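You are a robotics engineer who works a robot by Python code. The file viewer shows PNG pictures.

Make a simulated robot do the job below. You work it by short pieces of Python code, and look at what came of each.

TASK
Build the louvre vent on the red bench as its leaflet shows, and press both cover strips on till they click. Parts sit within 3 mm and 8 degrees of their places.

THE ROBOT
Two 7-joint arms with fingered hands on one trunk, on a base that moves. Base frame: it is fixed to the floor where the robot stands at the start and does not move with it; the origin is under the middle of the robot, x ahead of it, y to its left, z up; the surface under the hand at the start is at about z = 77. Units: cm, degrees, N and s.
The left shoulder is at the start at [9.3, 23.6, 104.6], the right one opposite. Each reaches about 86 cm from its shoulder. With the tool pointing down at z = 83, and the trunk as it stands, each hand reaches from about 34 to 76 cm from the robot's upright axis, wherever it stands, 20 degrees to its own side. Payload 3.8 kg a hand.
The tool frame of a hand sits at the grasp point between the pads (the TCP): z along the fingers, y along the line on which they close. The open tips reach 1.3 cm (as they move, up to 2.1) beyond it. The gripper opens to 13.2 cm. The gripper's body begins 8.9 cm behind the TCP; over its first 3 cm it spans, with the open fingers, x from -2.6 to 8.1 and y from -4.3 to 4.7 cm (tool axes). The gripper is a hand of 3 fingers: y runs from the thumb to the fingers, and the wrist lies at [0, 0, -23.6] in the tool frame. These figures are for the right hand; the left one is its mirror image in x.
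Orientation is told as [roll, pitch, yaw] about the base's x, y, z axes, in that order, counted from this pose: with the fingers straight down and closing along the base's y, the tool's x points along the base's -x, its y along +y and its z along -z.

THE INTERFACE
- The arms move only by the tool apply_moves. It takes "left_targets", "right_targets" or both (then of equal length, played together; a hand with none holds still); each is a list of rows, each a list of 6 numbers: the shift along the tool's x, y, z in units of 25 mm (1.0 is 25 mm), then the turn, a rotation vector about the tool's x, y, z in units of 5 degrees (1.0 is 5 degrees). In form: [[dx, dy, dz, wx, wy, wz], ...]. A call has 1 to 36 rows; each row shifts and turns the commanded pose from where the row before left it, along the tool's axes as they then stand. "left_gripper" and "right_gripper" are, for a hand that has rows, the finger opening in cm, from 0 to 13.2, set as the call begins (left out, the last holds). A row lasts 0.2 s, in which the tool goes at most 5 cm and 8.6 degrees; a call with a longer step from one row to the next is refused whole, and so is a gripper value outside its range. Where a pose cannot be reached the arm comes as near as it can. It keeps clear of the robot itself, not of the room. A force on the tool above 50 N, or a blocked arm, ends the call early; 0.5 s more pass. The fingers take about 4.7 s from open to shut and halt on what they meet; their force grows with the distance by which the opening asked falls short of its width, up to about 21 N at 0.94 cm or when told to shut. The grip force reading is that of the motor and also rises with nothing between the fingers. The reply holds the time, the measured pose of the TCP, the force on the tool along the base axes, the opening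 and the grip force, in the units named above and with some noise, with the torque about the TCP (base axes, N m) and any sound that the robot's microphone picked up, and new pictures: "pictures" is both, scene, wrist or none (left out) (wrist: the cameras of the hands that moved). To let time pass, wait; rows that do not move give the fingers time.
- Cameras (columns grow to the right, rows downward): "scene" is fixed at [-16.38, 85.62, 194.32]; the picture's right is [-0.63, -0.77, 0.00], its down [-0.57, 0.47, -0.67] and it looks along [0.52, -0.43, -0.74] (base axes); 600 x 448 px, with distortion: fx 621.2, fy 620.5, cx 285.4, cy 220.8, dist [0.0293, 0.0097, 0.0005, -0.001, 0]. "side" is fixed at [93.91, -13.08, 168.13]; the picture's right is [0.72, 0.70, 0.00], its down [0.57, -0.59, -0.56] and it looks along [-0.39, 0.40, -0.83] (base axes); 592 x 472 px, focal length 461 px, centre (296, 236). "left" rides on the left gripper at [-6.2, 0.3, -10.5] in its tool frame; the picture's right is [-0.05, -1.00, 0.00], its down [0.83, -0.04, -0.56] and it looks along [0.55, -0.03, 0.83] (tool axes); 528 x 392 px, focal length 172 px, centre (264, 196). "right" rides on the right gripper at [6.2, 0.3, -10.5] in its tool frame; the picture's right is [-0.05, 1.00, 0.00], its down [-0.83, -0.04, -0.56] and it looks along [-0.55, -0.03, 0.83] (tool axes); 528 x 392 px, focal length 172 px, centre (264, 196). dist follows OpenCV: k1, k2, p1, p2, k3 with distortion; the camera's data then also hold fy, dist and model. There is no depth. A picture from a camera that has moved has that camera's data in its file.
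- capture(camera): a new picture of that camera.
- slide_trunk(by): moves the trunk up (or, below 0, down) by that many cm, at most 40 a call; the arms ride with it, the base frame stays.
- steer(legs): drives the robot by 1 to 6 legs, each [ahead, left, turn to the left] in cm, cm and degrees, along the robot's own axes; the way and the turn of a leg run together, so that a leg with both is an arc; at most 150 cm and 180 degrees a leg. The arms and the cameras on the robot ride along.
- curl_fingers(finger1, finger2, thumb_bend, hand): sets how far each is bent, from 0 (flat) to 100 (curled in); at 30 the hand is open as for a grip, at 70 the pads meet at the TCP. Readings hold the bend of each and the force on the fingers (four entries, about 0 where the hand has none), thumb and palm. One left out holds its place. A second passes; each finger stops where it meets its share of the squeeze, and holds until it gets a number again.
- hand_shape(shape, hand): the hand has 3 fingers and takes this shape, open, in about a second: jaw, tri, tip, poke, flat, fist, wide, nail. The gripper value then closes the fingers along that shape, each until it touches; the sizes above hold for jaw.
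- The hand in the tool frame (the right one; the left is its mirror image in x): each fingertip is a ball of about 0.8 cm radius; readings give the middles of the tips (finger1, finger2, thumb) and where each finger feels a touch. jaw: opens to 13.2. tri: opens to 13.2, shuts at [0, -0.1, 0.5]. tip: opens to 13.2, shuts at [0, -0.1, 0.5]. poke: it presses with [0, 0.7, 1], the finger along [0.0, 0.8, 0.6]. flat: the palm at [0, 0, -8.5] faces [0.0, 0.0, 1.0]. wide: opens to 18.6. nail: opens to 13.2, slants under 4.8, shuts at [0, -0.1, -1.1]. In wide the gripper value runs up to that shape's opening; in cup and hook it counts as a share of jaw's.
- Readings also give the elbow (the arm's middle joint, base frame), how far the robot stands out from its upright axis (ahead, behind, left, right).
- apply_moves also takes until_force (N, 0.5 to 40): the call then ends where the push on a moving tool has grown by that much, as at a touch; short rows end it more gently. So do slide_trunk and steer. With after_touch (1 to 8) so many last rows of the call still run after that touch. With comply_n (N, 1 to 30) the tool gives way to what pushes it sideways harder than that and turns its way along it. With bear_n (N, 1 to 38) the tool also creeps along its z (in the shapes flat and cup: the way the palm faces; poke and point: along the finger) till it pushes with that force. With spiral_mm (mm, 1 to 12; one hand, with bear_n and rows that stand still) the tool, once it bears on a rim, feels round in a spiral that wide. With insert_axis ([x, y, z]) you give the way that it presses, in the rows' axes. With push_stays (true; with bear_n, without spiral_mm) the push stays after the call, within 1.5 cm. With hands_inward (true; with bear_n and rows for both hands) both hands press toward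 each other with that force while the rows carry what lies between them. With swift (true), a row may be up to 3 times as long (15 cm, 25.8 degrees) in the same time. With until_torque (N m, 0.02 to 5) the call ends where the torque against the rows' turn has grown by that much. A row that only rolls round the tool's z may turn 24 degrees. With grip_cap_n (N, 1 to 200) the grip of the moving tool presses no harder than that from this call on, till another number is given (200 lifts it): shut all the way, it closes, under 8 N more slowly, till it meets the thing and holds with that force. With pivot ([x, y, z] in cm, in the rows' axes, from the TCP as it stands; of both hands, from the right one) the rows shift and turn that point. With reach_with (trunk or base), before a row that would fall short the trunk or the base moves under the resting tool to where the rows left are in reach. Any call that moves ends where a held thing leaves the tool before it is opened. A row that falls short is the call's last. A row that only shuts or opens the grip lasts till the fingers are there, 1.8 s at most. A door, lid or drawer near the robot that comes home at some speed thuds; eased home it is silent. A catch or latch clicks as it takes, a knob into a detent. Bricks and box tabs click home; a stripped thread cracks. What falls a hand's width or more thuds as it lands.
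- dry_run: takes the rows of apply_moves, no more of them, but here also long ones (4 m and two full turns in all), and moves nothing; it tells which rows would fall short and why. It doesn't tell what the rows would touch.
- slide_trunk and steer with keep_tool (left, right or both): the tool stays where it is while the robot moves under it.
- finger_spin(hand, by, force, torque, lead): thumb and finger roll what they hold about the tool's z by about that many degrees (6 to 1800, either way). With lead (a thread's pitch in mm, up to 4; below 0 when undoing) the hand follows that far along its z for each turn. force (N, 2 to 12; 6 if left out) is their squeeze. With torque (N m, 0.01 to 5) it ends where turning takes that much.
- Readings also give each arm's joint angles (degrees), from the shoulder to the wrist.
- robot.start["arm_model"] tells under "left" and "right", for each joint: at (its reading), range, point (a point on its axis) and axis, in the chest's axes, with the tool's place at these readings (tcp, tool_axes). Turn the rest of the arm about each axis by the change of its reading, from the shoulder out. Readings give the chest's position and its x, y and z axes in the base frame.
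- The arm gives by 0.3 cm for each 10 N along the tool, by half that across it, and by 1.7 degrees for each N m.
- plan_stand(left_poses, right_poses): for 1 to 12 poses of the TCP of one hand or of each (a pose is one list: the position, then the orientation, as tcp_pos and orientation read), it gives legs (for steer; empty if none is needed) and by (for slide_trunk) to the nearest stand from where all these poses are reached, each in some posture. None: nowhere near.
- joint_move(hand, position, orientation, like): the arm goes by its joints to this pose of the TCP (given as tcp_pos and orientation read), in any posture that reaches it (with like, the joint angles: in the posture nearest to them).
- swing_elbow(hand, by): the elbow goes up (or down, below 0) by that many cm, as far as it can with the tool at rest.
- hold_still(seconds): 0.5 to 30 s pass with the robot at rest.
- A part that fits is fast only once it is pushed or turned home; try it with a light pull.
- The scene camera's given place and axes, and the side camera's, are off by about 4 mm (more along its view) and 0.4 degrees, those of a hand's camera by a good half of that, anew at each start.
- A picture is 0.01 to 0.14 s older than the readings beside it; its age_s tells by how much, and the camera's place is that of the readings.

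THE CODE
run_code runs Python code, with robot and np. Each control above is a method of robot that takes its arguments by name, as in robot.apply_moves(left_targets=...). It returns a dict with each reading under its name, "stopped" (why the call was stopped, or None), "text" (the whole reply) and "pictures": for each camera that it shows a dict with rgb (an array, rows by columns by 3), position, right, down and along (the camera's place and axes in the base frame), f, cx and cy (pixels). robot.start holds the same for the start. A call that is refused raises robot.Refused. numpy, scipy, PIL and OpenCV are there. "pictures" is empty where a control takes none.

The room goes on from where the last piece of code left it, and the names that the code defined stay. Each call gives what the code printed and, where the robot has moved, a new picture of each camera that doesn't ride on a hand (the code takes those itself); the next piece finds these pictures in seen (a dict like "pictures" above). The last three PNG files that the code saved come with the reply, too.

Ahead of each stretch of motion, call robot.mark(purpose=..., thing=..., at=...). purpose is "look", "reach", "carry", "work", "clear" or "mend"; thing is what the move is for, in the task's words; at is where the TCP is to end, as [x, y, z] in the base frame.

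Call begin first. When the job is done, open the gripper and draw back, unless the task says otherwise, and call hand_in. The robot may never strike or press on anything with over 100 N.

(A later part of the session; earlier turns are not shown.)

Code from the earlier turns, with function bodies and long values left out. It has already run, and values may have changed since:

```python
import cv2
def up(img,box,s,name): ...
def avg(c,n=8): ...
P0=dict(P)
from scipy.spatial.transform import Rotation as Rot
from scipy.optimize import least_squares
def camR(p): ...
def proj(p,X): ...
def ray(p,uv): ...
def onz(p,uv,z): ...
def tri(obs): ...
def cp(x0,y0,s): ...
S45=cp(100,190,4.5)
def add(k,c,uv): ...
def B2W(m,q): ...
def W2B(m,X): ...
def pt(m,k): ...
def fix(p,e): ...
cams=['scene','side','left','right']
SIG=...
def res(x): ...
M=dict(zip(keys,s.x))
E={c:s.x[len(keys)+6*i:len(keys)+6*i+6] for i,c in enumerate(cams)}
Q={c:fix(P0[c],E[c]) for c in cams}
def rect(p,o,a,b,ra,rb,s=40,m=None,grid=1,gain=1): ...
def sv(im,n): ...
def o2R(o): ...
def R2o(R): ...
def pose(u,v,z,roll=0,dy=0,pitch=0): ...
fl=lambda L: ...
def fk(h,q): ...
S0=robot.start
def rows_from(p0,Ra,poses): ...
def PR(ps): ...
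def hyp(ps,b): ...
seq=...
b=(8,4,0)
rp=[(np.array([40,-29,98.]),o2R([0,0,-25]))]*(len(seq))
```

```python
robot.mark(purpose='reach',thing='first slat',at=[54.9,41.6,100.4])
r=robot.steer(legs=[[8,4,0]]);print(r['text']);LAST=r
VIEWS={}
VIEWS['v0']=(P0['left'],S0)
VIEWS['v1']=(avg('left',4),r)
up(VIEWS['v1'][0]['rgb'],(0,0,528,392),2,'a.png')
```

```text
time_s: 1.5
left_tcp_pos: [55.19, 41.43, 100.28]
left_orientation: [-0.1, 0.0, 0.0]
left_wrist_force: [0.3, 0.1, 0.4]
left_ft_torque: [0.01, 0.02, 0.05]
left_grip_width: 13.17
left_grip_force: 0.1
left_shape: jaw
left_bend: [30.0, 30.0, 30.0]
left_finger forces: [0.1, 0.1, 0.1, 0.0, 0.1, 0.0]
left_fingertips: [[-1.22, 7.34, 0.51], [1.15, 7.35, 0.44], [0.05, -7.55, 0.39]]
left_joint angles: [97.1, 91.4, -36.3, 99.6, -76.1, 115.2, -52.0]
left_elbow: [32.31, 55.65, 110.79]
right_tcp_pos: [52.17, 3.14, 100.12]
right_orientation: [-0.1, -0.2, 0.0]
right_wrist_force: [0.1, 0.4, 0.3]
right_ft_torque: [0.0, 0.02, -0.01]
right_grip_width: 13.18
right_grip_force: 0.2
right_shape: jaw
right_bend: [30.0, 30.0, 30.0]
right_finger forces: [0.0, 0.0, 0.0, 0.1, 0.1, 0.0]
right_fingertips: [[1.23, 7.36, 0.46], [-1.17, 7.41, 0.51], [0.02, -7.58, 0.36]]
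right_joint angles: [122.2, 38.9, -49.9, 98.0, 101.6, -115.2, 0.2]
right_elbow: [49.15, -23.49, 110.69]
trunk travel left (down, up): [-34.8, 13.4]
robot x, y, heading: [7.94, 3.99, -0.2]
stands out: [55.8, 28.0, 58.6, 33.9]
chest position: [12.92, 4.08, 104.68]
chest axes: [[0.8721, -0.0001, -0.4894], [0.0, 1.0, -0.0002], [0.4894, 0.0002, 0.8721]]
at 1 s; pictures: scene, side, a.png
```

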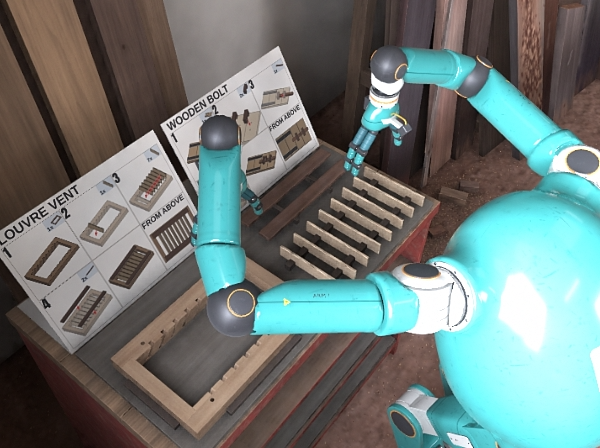

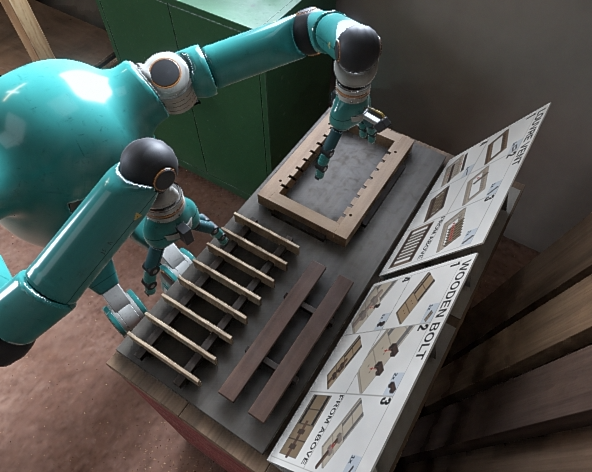

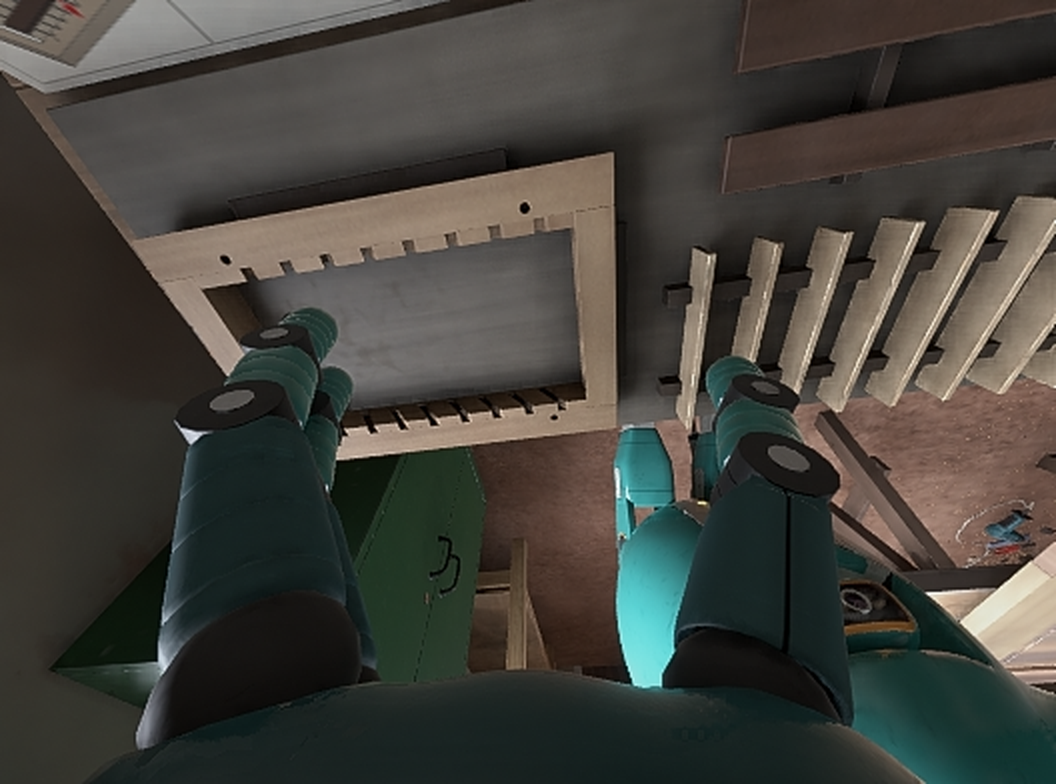

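```python
def cur(h='left',r=None):
    r=r or LAST; return np.array(r[h+'_tcp_pos'],float),o2R(r[h+'_orientation'])
def path(keys,vmax=3.6,wmax=6.5,n=None,rad=3.0):
    # keys: list of (p,R); corners rounded; eased timing
    Rb=keys[0][1]
    K=np.array([np.r_[p,np.degrees(Rot.from_matrix(R@Rb.T).as_rotvec())] for p,R in keys])
    pts=[K[0]]
    for i in range(1,len(K)-1):
        a,b,c=K[i-1],K[i],K[i+1]
        fa=min(.5,rad/max(np.linalg.norm((a-b)[:3]),1e-6));fc=min(.5,rad/max(np.linalg.norm((c-b)[:3]),1e-6))
        A=b+(a-b)*fa;Cc=b+(c-b)*fc
        for t in np.linspace(0,1,12): pts.append((1-t)**2*A+2*t*(1-t)*b+t*t*Cc)
    pts.append(K[-1]);pts=np.array(pts);d=np.diff(pts,axis=0)
    c=np.maximum(np.linalg.norm(d[:,:3],axis=1)/vmax,np.linalg.norm(d[:,3:],axis=1)/wmax)+1e-9;S=np.r_[0,np.cumsum(c)]
    n=max(n or 0,int(np.ceil(S[-1]+2)))
    w=np.minimum(np.minimum(np.arange(1,n+1),np.arange(n,0,-1))/3,1);ts=np.cumsum(w)/w.sum()*S[-1]
    out=[]
    for t in ts:
        k=np.array([np.interp(t,S,pts[:,j]) for j in range(6)]);out.append((k[:3],Rot.from_rotvec(np.radians(k[3:])).as_matrix()@Rb))
    return out
def brief(r):
    p,R=cur('left',r);o=R2o(R)
    print('t',r['time_s'],'B',W2B(M,p),'o',o-[0,0,M['yaw']],'F',r['left_wrist_force'],'T',r['left_ft_torque'],'w',r['left_grip_width'],'gf',r['left_grip_force'],'ff',r['left_finger forces'],'stop',r['stopped'])
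    for k in r:
        if k not in S0: print('   ',k,r[k])
def go(poses,grip=None,hold=0,start=None,**kw):
    global LAST
    rows=rows_from(*(start or cur()),poses)+[[0.]*6]*hold
    if grip is not None: kw['left_gripper']=grip
    LAST=robot.apply_moves(left_targets=rows,**kw);brief(LAST);return LAST
def mark(pu,th,p): robot.mark(purpose=pu,thing=th,at=[round(float(x),1) for x in p[:3]])
def view(n,k=4):
    VIEWS[n]=(avg('left',k),LAST);return VIEWS[n][0]
T=PR(pose(M['ru'],M['rv'],86))
lp=path([cur(),PR(pose(M['ru']+1,M['rv']+1,90)),T],n=16)
rp=path([cur('right'),(np.array([47,-26,98.]),o2R([0,0,-15]))],n=len(lp))
mark('reach','first slat',T[0])
LAST=robot.apply_moves(left_targets=rows_from(*cur(),lp),right_targets=rows_from(*cur('right'),rp),left_gripper=2.6);print(LAST['text']);brief(LAST)
up(view('v2')['rgb'],(0,0,528,392),2.5,'a.png')
```

```text
time_s: 5.1
left_tcp_pos: [47.3, 25.56, 85.86]
left_orientation: [0.1, 0.2, 11.8]
left_wrist_force: [0.2, -0.6, 0.9]
left_ft_torque: [0.01, 0.03, 0.0]
left_grip_width: 2.52
left_grip_force: 0.0
left_shape: jaw
left_bend: [62.0, 62.0, 62.0]
left_finger forces: [0.0, 0.1, 0.0, 0.1, 0.1, 0.0]
left_fingertips: [[-1.15, 2.1, 0.55], [1.17, 2.13, 0.63], [0.02, -2.18, 0.4]]
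left_joint angles: [91.5, 79.6, -47.5, 132.3, -82.4, 97.2, -2.8]
left_elbow: [37.07, 53.46, 105.52]
right_tcp_pos: [46.99, -25.91, 98.22]
right_orientation: [0.4, 0.0, -14.9]
right_wrist_force: [0.2, 0.2, 0.2]
right_ft_torque: [0.01, 0.03, 0.01]
right_grip_width: 13.18
right_grip_force: 0.1
right_shape: jaw
right_bend: [30.0, 30.0, 30.0]
right_finger forces: [0.0, 0.0, 0.1, 0.0, 0.1, 0.0]
right_fingertips: [[1.23, 7.36, 0.46], [-1.17, 7.41, 0.51], [0.02, -7.58, 0.36]]
right_joint angles: [115.4, 100.2, -58.0, 124.0, 116.6, -101.5, -19.3]
right_elbow: [28.68, -48.38, 114.55]
left joints allow a turn about the tool's z of: [170.0, -170.0]
right joints allow a turn about the tool's z of: [190.0, -150.0]
trunk travel left (down, up): [-34.8, 13.4]
robot x, y, heading: [7.97, 4.01, -0.2]
stands out: [47.9, 28.0, 55.9, 59.5]
chest position: [12.77, 4.04, 104.67]
chest axes: [[0.8727, 0.0, -0.4883], [0.0, 1.0, 0.0], [0.4883, 0.0, 0.8727]]
t 5.1 B [ -4.635 -25.882  85.86 ] o [0.1  0.2  0.19] F [0.2, -0.6, 0.9] T [0.01, 0.03, 0.0] w 2.52 gf 0.0 ff [0.0, 0.1, 0.0, 0.1, 0.1, 0.0] stop None
    left joints allow a turn about the tool's z of [170.0, -170.0]
    right joints allow a turn about the tool's z of [190.0, -150.0]
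at 5 s; pictures: scene, side, a.png
```

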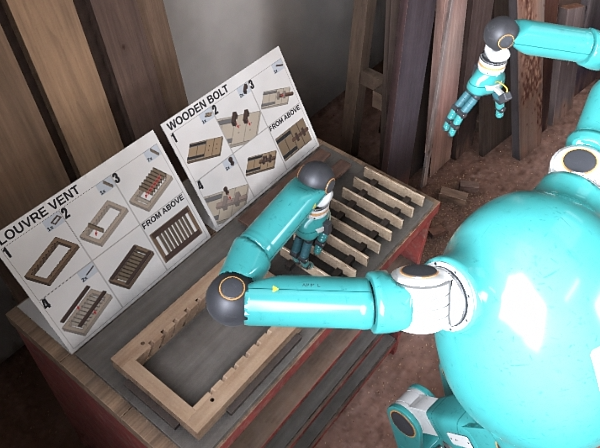

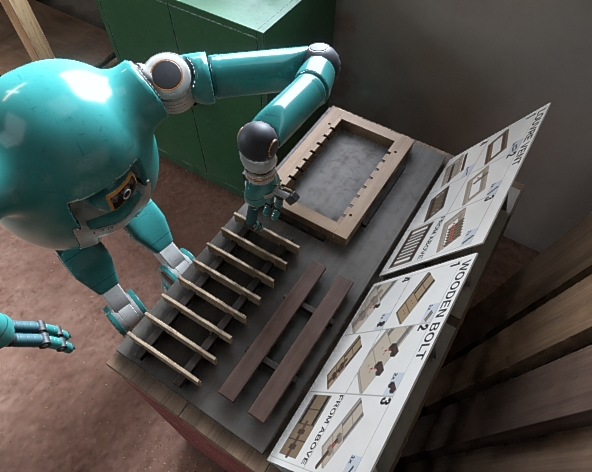

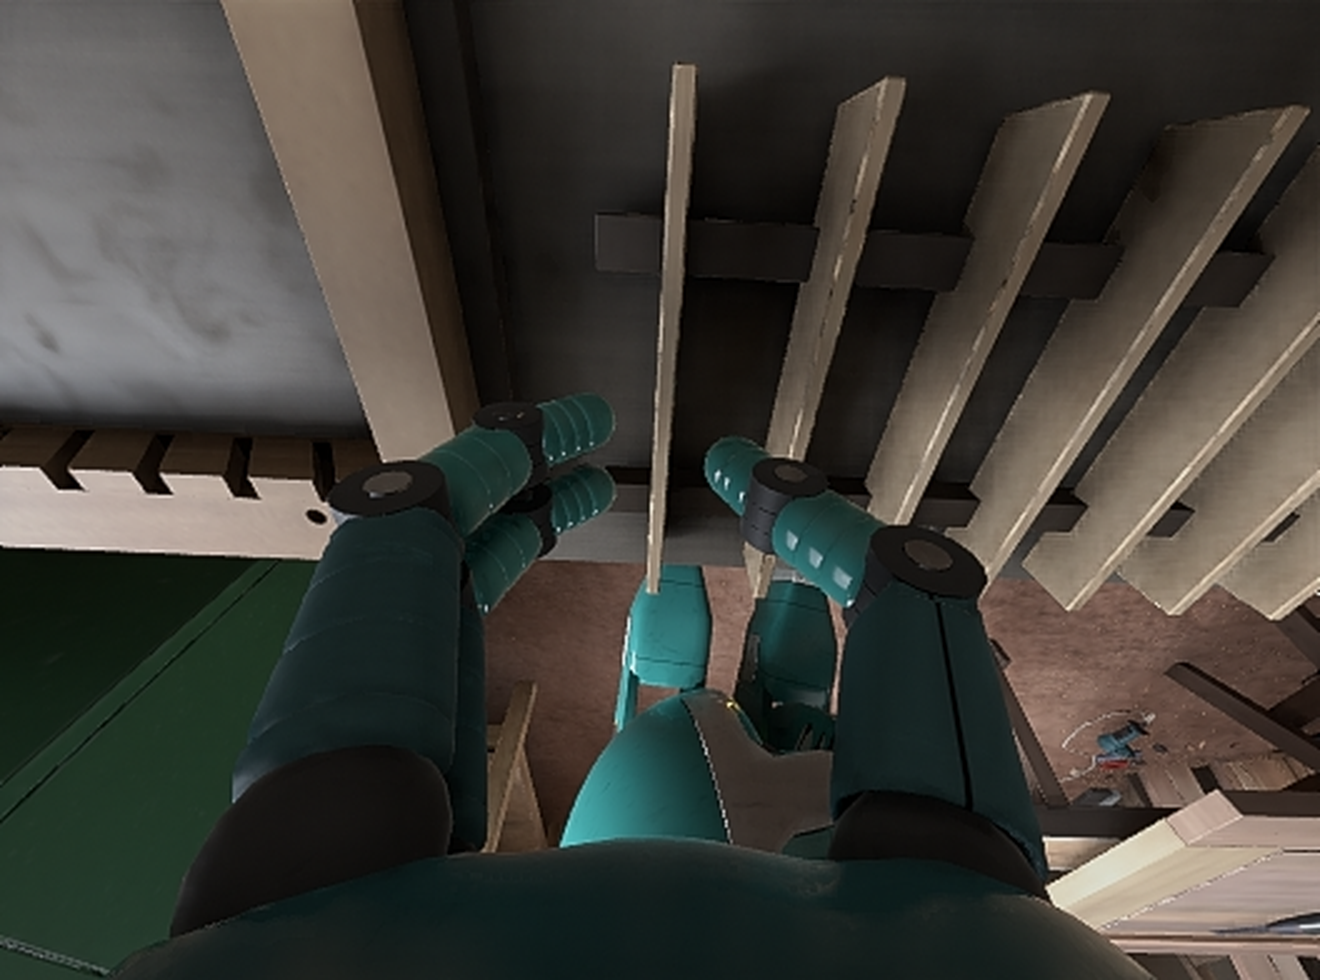

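```python
from scipy.ndimage import map_coordinates, gaussian_filter, binary_dilation
def tealmask(rgb):
    f=rgb.astype(float);return binary_dilation((f[...,1]-f[...,0])>10,iterations=5)
def seg(a,b,n): 
    a=np.array(a,float);b=np.array(b,float);t=np.linspace(0,1,n)[:,None];return a+(b-a)*t,np.tile((b-a)/np.linalg.norm(b-a),(n,1))
def frame_edges(m,slots=range(8)):
    # returns points, tangents, direction (3D) toward the bright top face
    z=m['zt'];L=[]
    def A(a,b,n,inn): p,t=seg(a,b,n);L.append((p,t,np.tile(inn,(n,1))))
    for s in (1,-1):
        A([s*m['W'],-17,z],[s*m['W'],17,z],24,[-s,0,0])
        A([-11.5,s*m['L'],z],[11.5,s*m['L'],z],18,[0,-s,0])
        A([-7.3,s*m['l'],z],[7.3,s*m['l'],z],14,[0,s,0])
        for k in slots:
            v=m['v0']-k*m['vp']
            A([s*m['w'],v-1.3,z],[s*m['w'],v-2.1,z],2,[s,0,0])
            A([s*m['se'],v-.15,z],[s*m['se'],v+.15,z],2,[s,0,0])
            A([s*8.3,v+m['sw'],z],[s*8.7,v+m['sw'],z],3,[0,1,0])
            A([s*8.3,v-m['sw'],z],[s*8.7,v-m['sw'],z],3,[0,-1,0])
        for s2 in (1,-1):
            a=np.linspace(0,2*np.pi,12,endpoint=False);d=np.stack([np.cos(a),np.sin(a),0*a],1)
            L.append((np.array([s*m['hu'],s2*m['hv'],z])+m['hr']*d,np.stack([-np.sin(a),np.cos(a),0*a],1),d))
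    return [np.vstack(x) for x in zip(*L)]
def find_edges(p,X,Tn,In,rng=2.5,thr=8,mask=None):
    g=p['rgb'][...,0].astype(float)
    mask=tealmask(p['rgb']) if mask is None else mask
    uv=proj(p,X);t=proj(p,X+.01*Tn)-uv;t/=np.linalg.norm(t,axis=1)[:,None];n=np.stack([-t[:,1],t[:,0]],1)
    n*=np.sign(np.sum(n*(proj(p,X+.01*In)-uv),1))[:,None]
    H,W=g.shape;ok=(uv[:,0]>3)&(uv[:,0]<W-3)&(uv[:,1]>2)&(uv[:,1]<H-3)&(((X-p['position'])@camR(p)[2])>1)
    ok[ok]&=~mask[uv[ok,1].astype(int),uv[ok,0].astype(int)]
    s=np.arange(-rng-.7,rng+.71,.1);pr=0
    for dt in (-.7,0,.7):
        q=uv[:,None,:]+s[None,:,None]*n[:,None,:]+dt*t[:,None,:]-.5
        pr=pr+map_coordinates(g,[q[...,1],q[...,0]],order=3,mode='nearest')/3
    d=pr[:,14:]-pr[:,:-14];ss=s[7:-7];i=d.argmax(1);ok&=(d.max(1)>thr)&(i>0)&(i<len(ss)-1)
    return uv+ss[i][:,None]*n,n,ok
def dirW(m,d): return B2W(m,d)-B2W(m,0*np.asarray(d))
M.update(v0=10.8,vp=3.4,se=9.0,sw=.5,hr=.38)
def draw(p,pts,s=2.5,box=None,col=(255,0,0),im=None):
    box=box or (0,0,p['rgb'].shape[1],p['rgb'].shape[0])
    if im is None: im=cv2.resize(p['rgb'][box[1]:box[3],box[0]:box[2]],None,fx=s,fy=s,interpolation=cv2.INTER_CUBIC)
    for u,v in pts:
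        if abs(u)<2000 and abs(v)<2000: cv2.circle(im,(int(round((u-box[0])*s-.5)),int(round((v-box[1])*s-.5))),1,col,-1)
    return im
FK=['cx','cy','yaw','zt','W','L','w','l','hu','hv','v0','vp','se','sw','hr']
VE={}
FIXED={'side':avg('side'),'scene':P0['scene'],'right':P0['right']}
SV=np.array([.06,.06,.06,.1,.1,.1])
def ba(names,slots={},it=3,verbose=True):
    global M,E
    items=[(c,c,FIXED[c]) for c in FIXED]+[(n,'left',VIEWS[n][0]) for n in names]
    for _ in range(it):
        ob=[]
        for n,c,p in items:
            X,Tn,In=frame_edges(M,slots.get(n,range(8)))
            ob.append(find_edges(fix(p,E[c]+VE.get(n,0)),B2W(M,X),dirW(M,Tn),dirW(M,In),rng=3 if _==0 else 1.5))
        def un(x):
            m=dict(M);m.update(zip(FK,x));k=len(FK)
            e={c:x[k+6*i:k+6*i+6] for i,c in enumerate(cams)};k+=24
            ve={n:x[k+6*i:k+6*i+6] for i,n in enumerate(names)};return m,e,ve
        def res(x):
            m,e,ve=un(x);r=[];cache={}
            for (n,c,p),(uv,nn,ok) in zip(items,ob):
                key=tuple(slots.get(n,range(8)))
                if key not in cache: cache[key]=B2W(m,frame_edges(m,key)[0])
                d=np.sum((proj(fix(p,e[c]+ve.get(n,0)),cache[key][ok])-uv[ok])*nn[ok],1)/.4
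                r.append(np.sign(d)*np.sqrt(np.log1p(d*d))*.6)
            return np.concatenate(r+[e[c]/SIG[c] for c in cams]+[ve[n]/SV for n in names])
        s=least_squares(res,np.concatenate([[M[k] for k in FK]]+[E[c] for c in cams]+[VE.get(n,np.zeros(6)) for n in names]),max_nfev=25)
        M,E,ve=un(s.x);VE.update(ve)
    sd=np.sqrt(np.diag(np.linalg.inv(s.jac.T@s.jac)))
    if verbose:
        print(' '.join(f'{k}={M[k]:.3f}({d:.2f})' for k,d in zip(FK,sd)));print(E);print(ve);print([o[2].sum() for o in ob])
    return ob
ob=ba(['v0','v1','v2'])
def cam(n): return fix(VIEWS[n][0],E['left']+VE.get(n,0))
sv(draw(cam('v1'),ob[4][0][ob[4][2]],4,(50,60,330,240)),'a.png')
sv(np.hstack([rect(cam(n),[0,0,M['zt']+.15],[0,1,0],[1,0,0],(-24,-38),(6,-15),45) for n in ['v2','v1']]),'b.png')
```

```text
cx=46.700(0.12) cy=51.747(0.14) yaw=11.542(0.11) zt=82.203(0.16) W=12.222(0.03) L=18.506(0.05) w=7.995(0.02) l=15.494(0.04) hu=9.809(0.03) hv=12.001(0.03) v0=10.868(0.03) vp=3.400(0.01) se=9.003(0.02) sw=0.417(0.01) hr=0.354(0.01)
{'scene': array([-0.027,  0.067,  0.188,  0.271, -0.156,  0.084]), 'side': array([ 0.202,  0.023, -0.233,  0.08 ,  0.001, -0.138]), 'left': array([ 0.018,  0.021, -0.012, -0.114,  0.085, -0.114]), 'right': array([-0.031, -0.042, -0.034, -0.011, -0.092,  0.048])}
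{'v0': array([ 0.013,  0.001, -0.067, -0.047,  0.058, -0.032]), 'v1': array([-0.02 ,  0.015,  0.069,  0.031, -0.022,  0.008]), 'v2': array([ 0.009, -0.013, -0.003, -0.022, -0.007, -0.016])}
[np.int64(293), np.int64(248), np.int64(88), np.int64(268), np.int64(268), np.int64(69)]
at 5 s; pictures: a.png, b.png
```

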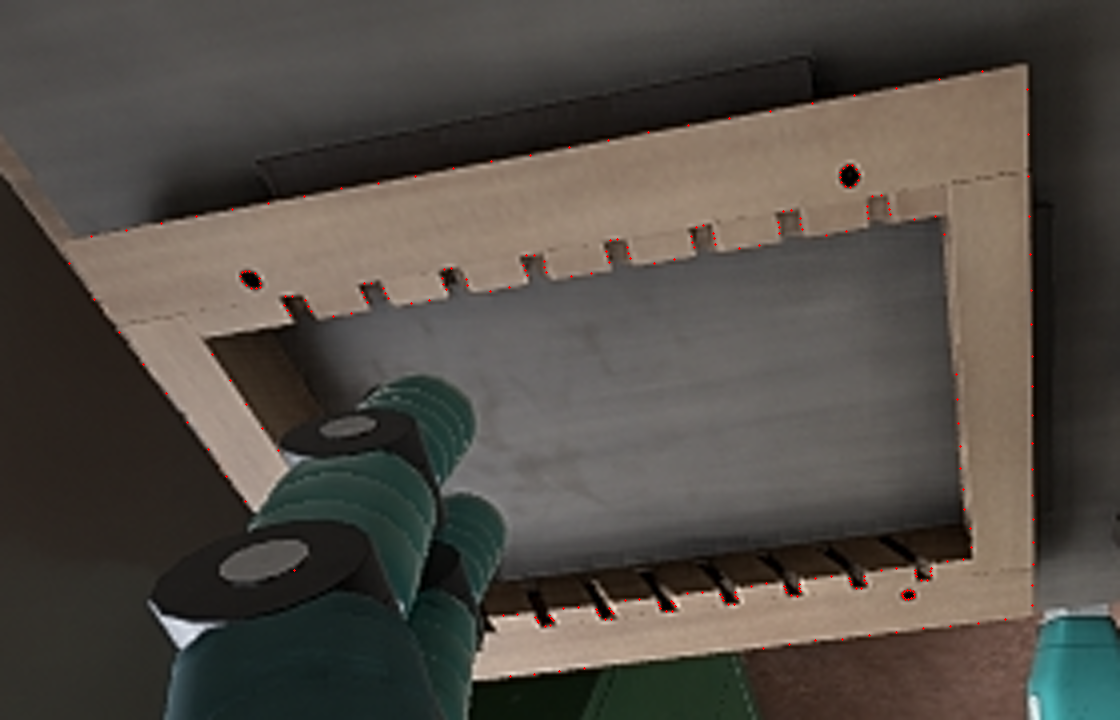

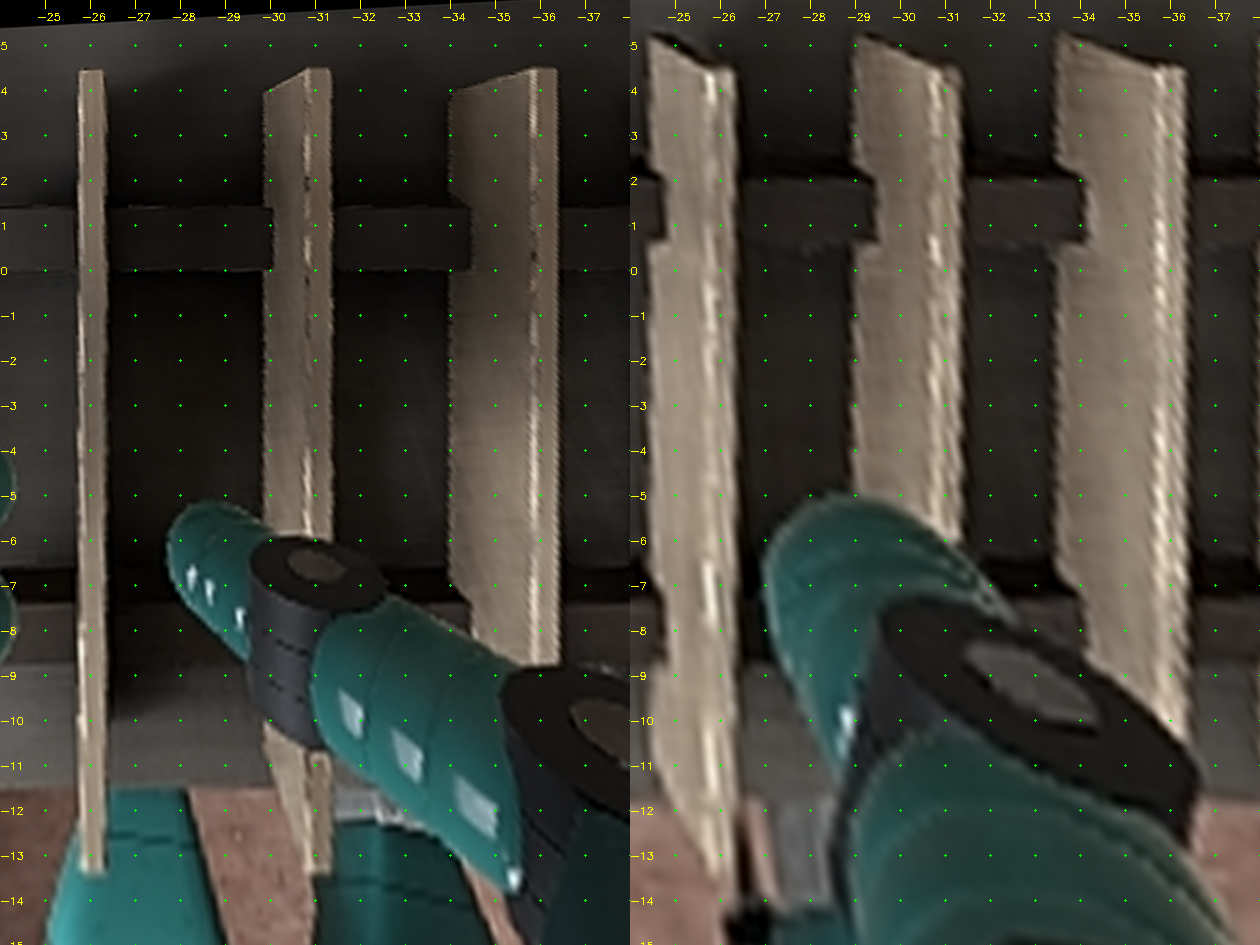

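```python
M.update(ru=-4.48,rv=-26.05,rp=5.0,sz=82.38)
T=PR(pose(M['ru'],M['rv']+.03,82.08))
mark('reach','first slat',T[0])
go(path([cur(),T],vmax=2),grip=1.6)
view('v3')
go([],grip=0,hold=2)
print(LAST['text'])
up(view('v4')['rgb'],(0,0,528,392),2.5,'a.png')
```

```text
t 6.3 B [ -4.329 -25.946  82.08 ] o [ 0.1    0.2   -0.342] F [0.2, -1.0, 1.1] T [0.01, -0.01, 0.01] w 1.65 gf 0.0 ff [0.0, 0.0, 0.0, 0.1, 0.1, 0.0] stop None
    left joints allow a turn about the tool's z of [160.0, -170.0]
t 7.7 B [ -4.321 -25.906  82.09 ] o [ 0.2    0.1   -0.242] F [-0.3, 0.8, 1.1] T [0.04, -0.03, 0.01] w 0.32 gf 21.0 ff [9.4, 9.3, 0.0, 0.0, 18.5, 0.0] stop None
    left_mean force [-0.03, 0.24, 0.29]
    left_touch [[-1.2, 0.37, 0.4], [1.11, 0.32, 0.4], [-0.01, -0.21, 0.35]]
    right_mean force [0.04, -0.09, -0.12]
    left joints allow a turn about the tool's z of [160.0, -170.0]
time_s: 7.7
left_tcp_pos: [47.65, 25.5, 82.09]
left_orientation: [0.2, 0.1, 11.3]
left_wrist_force: [-0.3, 0.8, 1.1]
left_mean force: [-0.03, 0.24, 0.29]
left_ft_torque: [0.04, -0.03, 0.01]
left_grip_width: 0.32
left_grip_force: 21.0
left_shape: jaw
left_bend: [70.0, 70.0, 69.0]
left_finger forces: [9.4, 9.3, 0.0, 0.0, 18.5, 0.0]
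left_fingertips: [[-1.18, 0.93, 0.49], [1.26, 0.93, 0.54], [-0.01, -0.8, 0.24]]
left_touch: [[-1.2, 0.37, 0.4], [1.11, 0.32, 0.4], [-0.01, -0.21, 0.35]]
left_joint angles: [88.5, 78.7, -51.5, 132.5, -88.2, 93.5, -3.7]
left_elbow: [36.97, 53.24, 103.77]
right_tcp_pos: [47.0, -25.88, 98.21]
right_orientation: [0.3, 0.1, -14.8]
right_wrist_force: [-0.7, 0.6, 0.6]
right_mean force: [0.04, -0.09, -0.12]
right_ft_torque: [0.03, -0.01, 0.0]
right_grip_width: 13.18
right_grip_force: 0.1
right_shape: jaw
right_bend: [30.0, 30.0, 30.0]
right_finger forces: [0.0, 0.0, 0.0, 0.1, 0.1, 0.1]
right_fingertips: [[1.23, 7.36, 0.46], [-1.17, 7.41, 0.51], [0.02, -7.58, 0.36]]
right_joint angles: [115.5, 100.1, -58.0, 124.0, 116.6, -101.6, -19.3]
right_elbow: [28.68, -48.38, 114.55]
left joints allow a turn about the tool's z of: [160.0, -170.0]
trunk travel left (down, up): [-34.8, 13.4]
robot x, y, heading: [7.97, 4.01, -0.2]
stands out: [48.2, 28.0, 55.8, 59.5]
chest position: [12.78, 4.05, 104.65]
chest axes: [[0.8725, 0.0, -0.4886], [0.0, 1.0, 0.0], [0.4886, 0.0, 0.8725]]
at 8 s; pictures: scene, side, a.png
```

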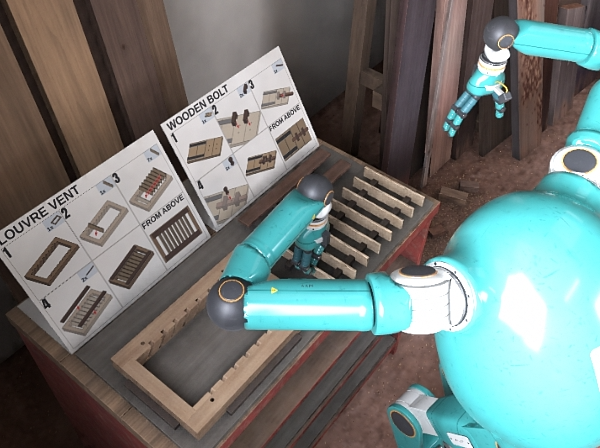

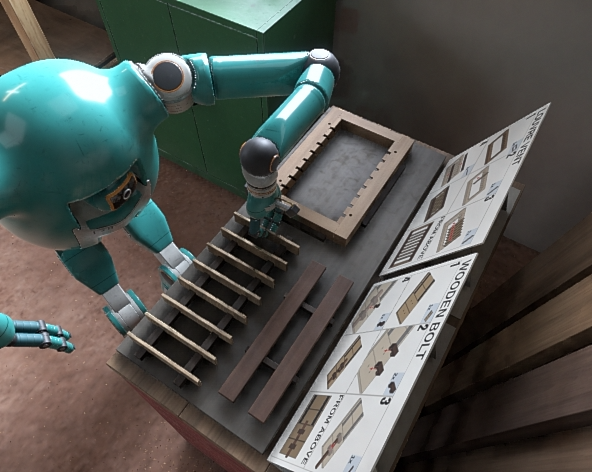

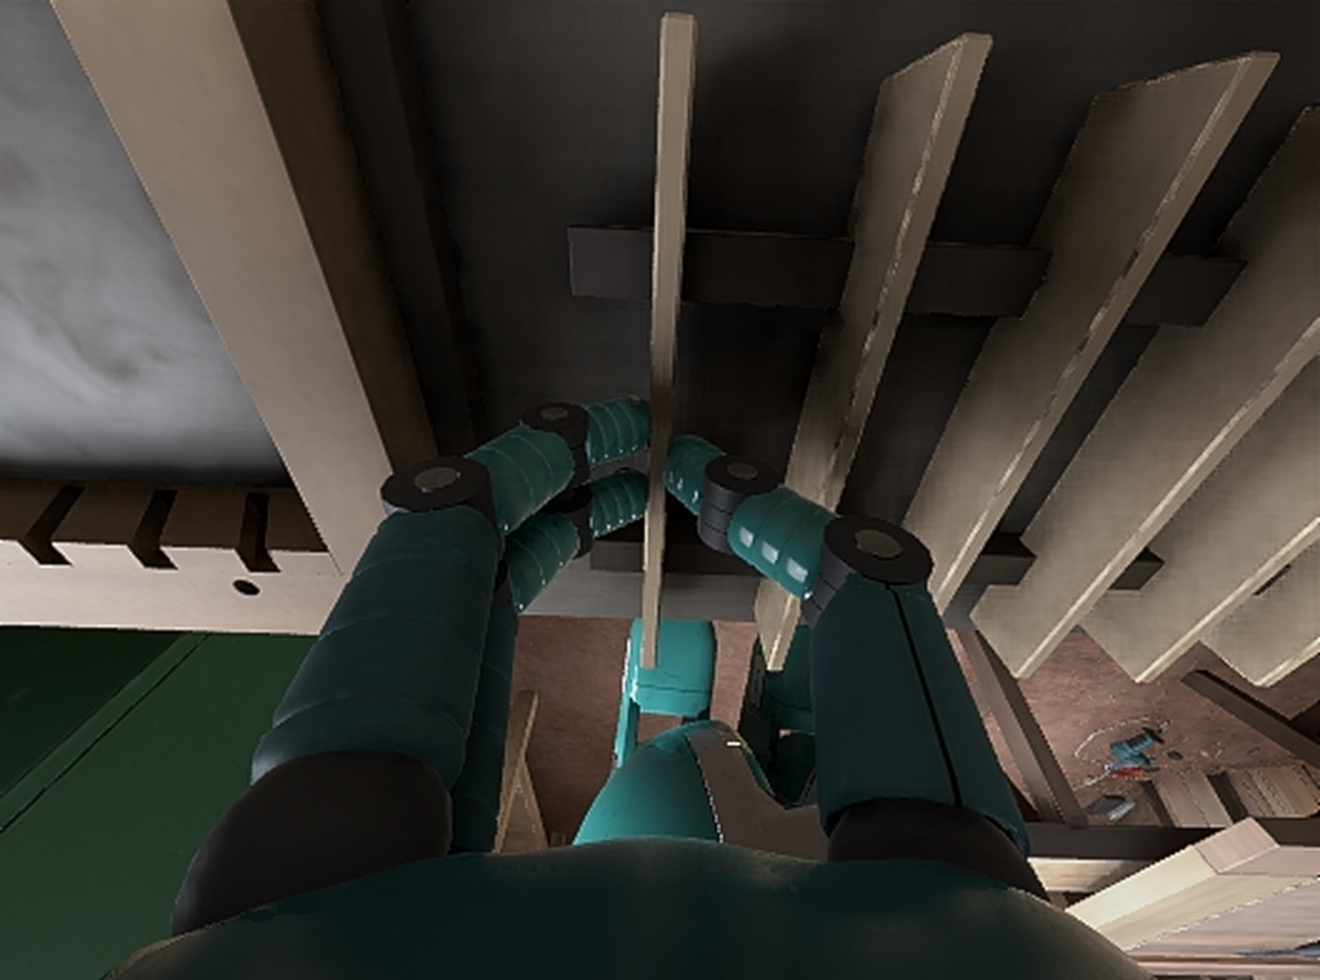

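```python
ob=ba(['v0','v1','v2','v3','v4'],it=2)
ims=[rect(cam(n),[-M['w'],0,0],[0,1,0],[0,0,1],(-3,-16),(83,78.5),100,gain=2.8) for n in ['v2','v4']]
for im in ims:
    for k in (5,6,7):
        v=M['v0']-k*3.4
        for d in (-.46,.46):
            a=(int((-3-v-d)*100),int((83-M['zt'])*100));b=(int((-3-v-d-3*np.tan(np.radians(35)))*100),int((83-M['zt']+3)*100))
            cv2.line(im,a,b,(0,255,255),1)
sv(np.vstack(ims),'a.png')
```

```text
cx=46.705(0.12) cy=51.718(0.13) yaw=11.516(0.11) zt=82.233(0.15) W=12.216(0.03) L=18.487(0.04) w=7.993(0.02) l=15.501(0.04) hu=9.803(0.02) hv=11.994(0.03) v0=10.864(0.03) vp=3.397(0.01) se=8.999(0.02) sw=0.419(0.01) hr=0.360(0.01)
{'scene': array([-0.02 ,  0.074,  0.278,  0.263, -0.159,  0.059]), 'side': array([ 0.17 ,  0.022, -0.213,  0.075, -0.006, -0.16 ]), 'left': array([ 0.04 ,  0.025, -0.021, -0.143,  0.09 , -0.129]), 'right': array([-0.029, -0.04 , -0.039, -0.009, -0.096,  0.038])}
{'v0': array([ 0.009,  0.014, -0.066, -0.025,  0.065, -0.041]), 'v1': array([-0.018,  0.029,  0.07 ,  0.058, -0.013,  0.002]), 'v2': array([ 0.008,  0.003, -0.007,  0.008,  0.016, -0.01 ]), 'v3': array([ 0.008, -0.023,  0.001, -0.043, -0.019, -0.002]), 'v4': array([-0.001, -0.02 , -0.001, -0.048, -0.018,  0.007])}
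[np.int64(293), np.int64(248), np.int64(88), np.int64(268), np.int64(267), np.int64(71), np.int64(53), np.int64(53)]
at 8 s; pictures: a.png
```

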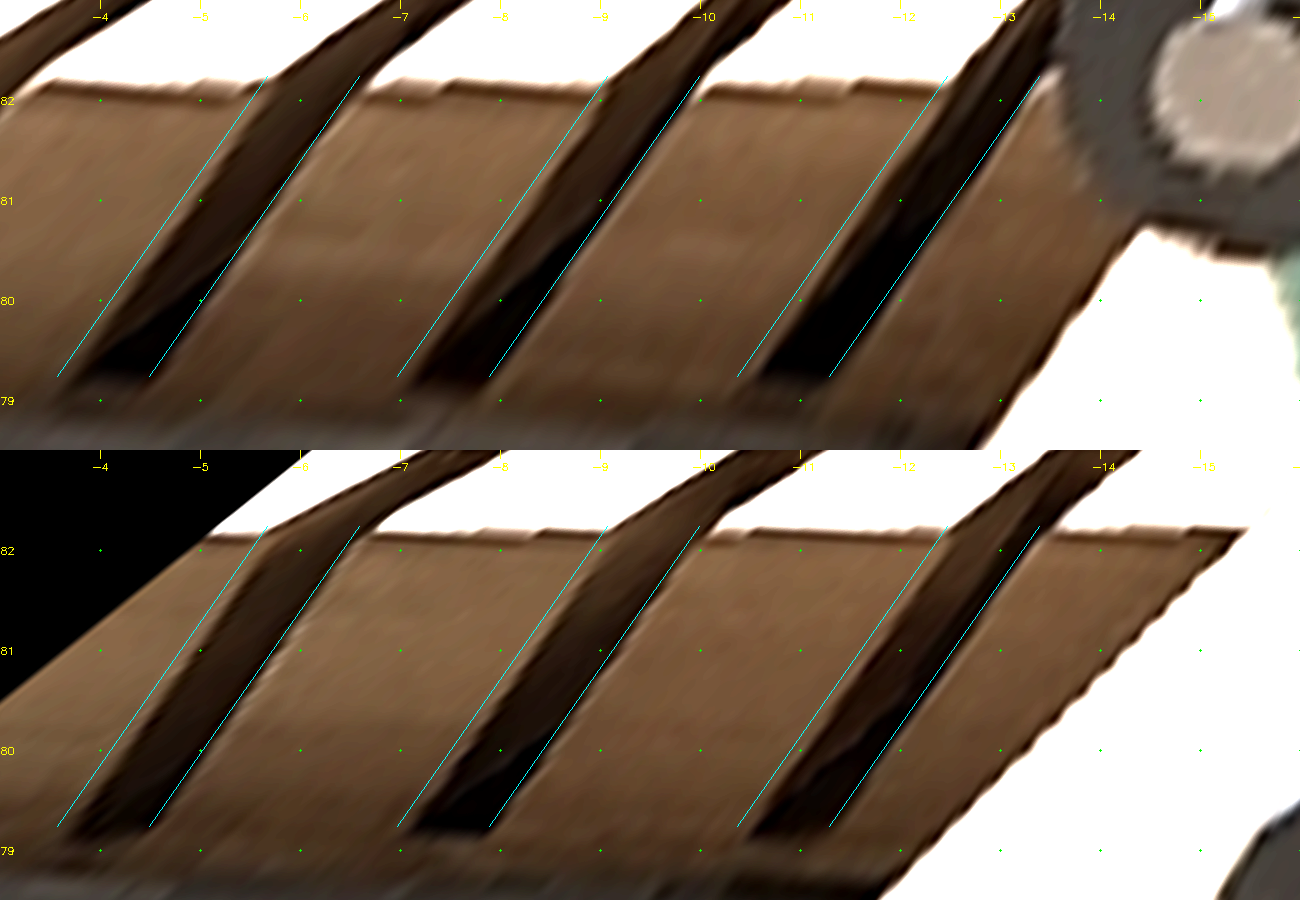

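```python
A35=np.radians(35);DD=np.array([0,np.sin(A35),-np.cos(A35)]);NN=np.array([0,np.cos(A35),np.sin(A35)])
def mouth(k): return np.array([0,M['v0']-.06-k*M['vp'],M['zt']])
def slotpose(k,d,du=0,dn=0,roll=35,dy=0):
    q=mouth(k)+d*DD+dn*NN+[du,0,0];return PR(pose(*q,roll,dy))
p,R=cur()
T=slotpose(0,-3.9,du=.15,dn=-.1)
keys_=[(p,R),(p+[0,0,2.5],R),(p+[0,0,6.5],R),slotpose(0,-7.2,du=.15,dn=-.1),T]
ps=[(p+[0,0,.5],R),(p+[0,0,1.4],R)]+path([(p+[0,0,1.4],R)]+keys_[2:])
print(len(ps),robot.dry_run(left_targets=rows_from(p,R,ps))['text'])
mark('carry','first slat',T[0])
go(ps)
print(LAST['left_touch'],LAST['left_fingertips'])
up(view('v5')['rgb'],(0,0,528,392),2.5,'a.png')
```

```text
16 every row is in reach
left fingertips at the last pose, as now bent (base frame): [[46.0, 61.2, 85.5], [43.7, 60.7, 85.5], [45.1, 59.5, 84.7]]
t 8.8 B [ -4.487 -25.853  86.84 ] o [ 0.2   -0.    -0.216] F [-0.4, -1.1, 0.2] T [-0.02, 0.02, 0.0] w 0.0 gf 21.1 ff [0.0, 0.0, 0.0, 0.0, 0.0, 0.0] stop stopped in row 5 (left hand): the held thing left the tool; the commanded pose is now the measured one
    left joints allow a turn about the tool's z of [170.0, -170.0]
    stopped in row 5 (left hand) the held thing left the tool; the commanded pose is now the measured one
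Traceback (most recent call last):
  File "code16", line 13, in <module>
    print(LAST['left_touch'],LAST['left_fingertips'])
          ~~~~^^^^^^^^^^^^^^
KeyError: 'left_touch'
at 9 s; pictures: scene, side
```

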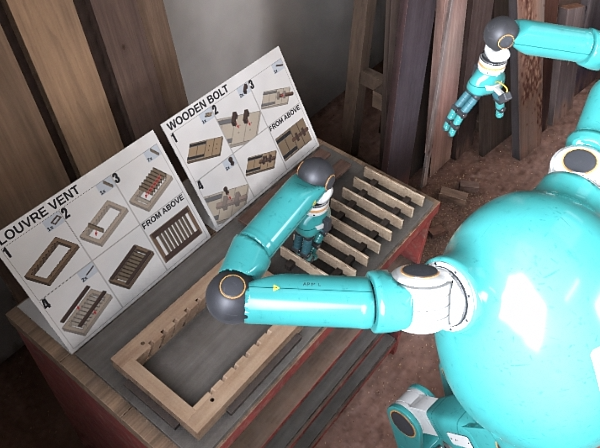

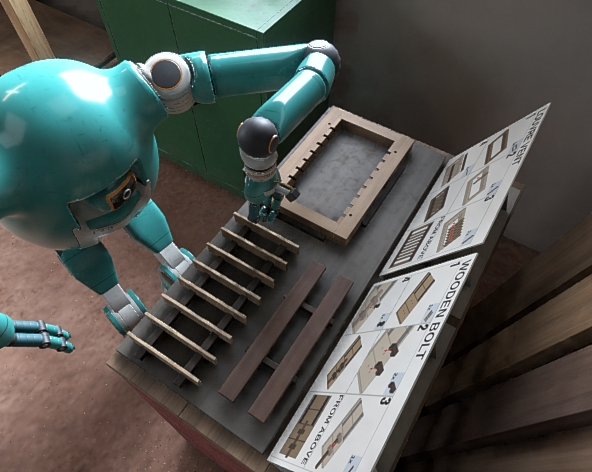

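```python
print(LAST['text'])
up(view('v5')['rgb'],(0,0,528,392),2.5,'a.png')
sv(np.hstack([rect(cam(n),[0,0,M['sz']],[0,1,0],[1,0,0],(-24,-33),(6,-15),40) for n in ['v2','v3','v4','v5']]),'b.png')
sv(np.vstack([draw(cam(n),[],7,(170,150,360,230)) for n in ['v3','v4']]),'c.png')
```

```text
time_s: 8.8
left_tcp_pos: [47.47, 25.49, 86.84]
left_orientation: [0.2, 0.0, 11.3]
left_wrist_force: [-0.4, -1.1, 0.2]
left_ft_torque: [-0.02, 0.02, 0.0]
left_grip_width: 0.0
left_grip_force: 21.1
left_shape: jaw
left_bend: [72.0, 72.0, 75.0]
left_finger forces: [0.0, 0.0, 0.0, 0.0, 0.0, 0.0]
left_fingertips: [[-1.17, 0.34, 0.33], [1.2, 0.25, 0.27], [-0.07, -0.15, -0.04]]
left_joint angles: [93.2, 80.3, -47.6, 131.9, -80.8, 97.7, -3.7]
left_elbow: [37.09, 53.27, 106.05]
right_tcp_pos: [46.98, -25.9, 98.21]
right_orientation: [0.3, 0.1, -14.8]
right_wrist_force: [0.1, -0.2, 0.0]
right_ft_torque: [-0.03, 0.03, -0.02]
right_grip_width: 13.18
right_grip_force: 0.0
right_shape: jaw
right_bend: [30.0, 30.0, 30.0]
right_finger forces: [0.1, 0.0, 0.0, 0.0, 0.0, 0.1]
right_fingertips: [[1.23, 7.36, 0.46], [-1.17, 7.41, 0.51], [0.02, -7.58, 0.36]]
right_joint angles: [115.5, 100.1, -58.0, 124.0, 116.6, -101.6, -19.3]
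right_elbow: [28.68, -48.38, 114.55]
left joints allow a turn about the tool's z of: [170.0, -170.0]
trunk travel left (down, up): [-34.8, 13.4]
robot x, y, heading: [7.97, 4.0, -0.2]
stands out: [48.0, 28.0, 55.9, 59.5]
chest position: [12.76, 4.03, 104.65]
chest axes: [[0.8726, 0.0001, -0.4884], [0.0, 1.0, 0.0002], [0.4884, -0.0001, 0.8726]]
stopped in row 5 (left hand): the held thing left the tool; the commanded pose is now the measured one
at 9 s; pictures: a.png, b.png, c.png
```

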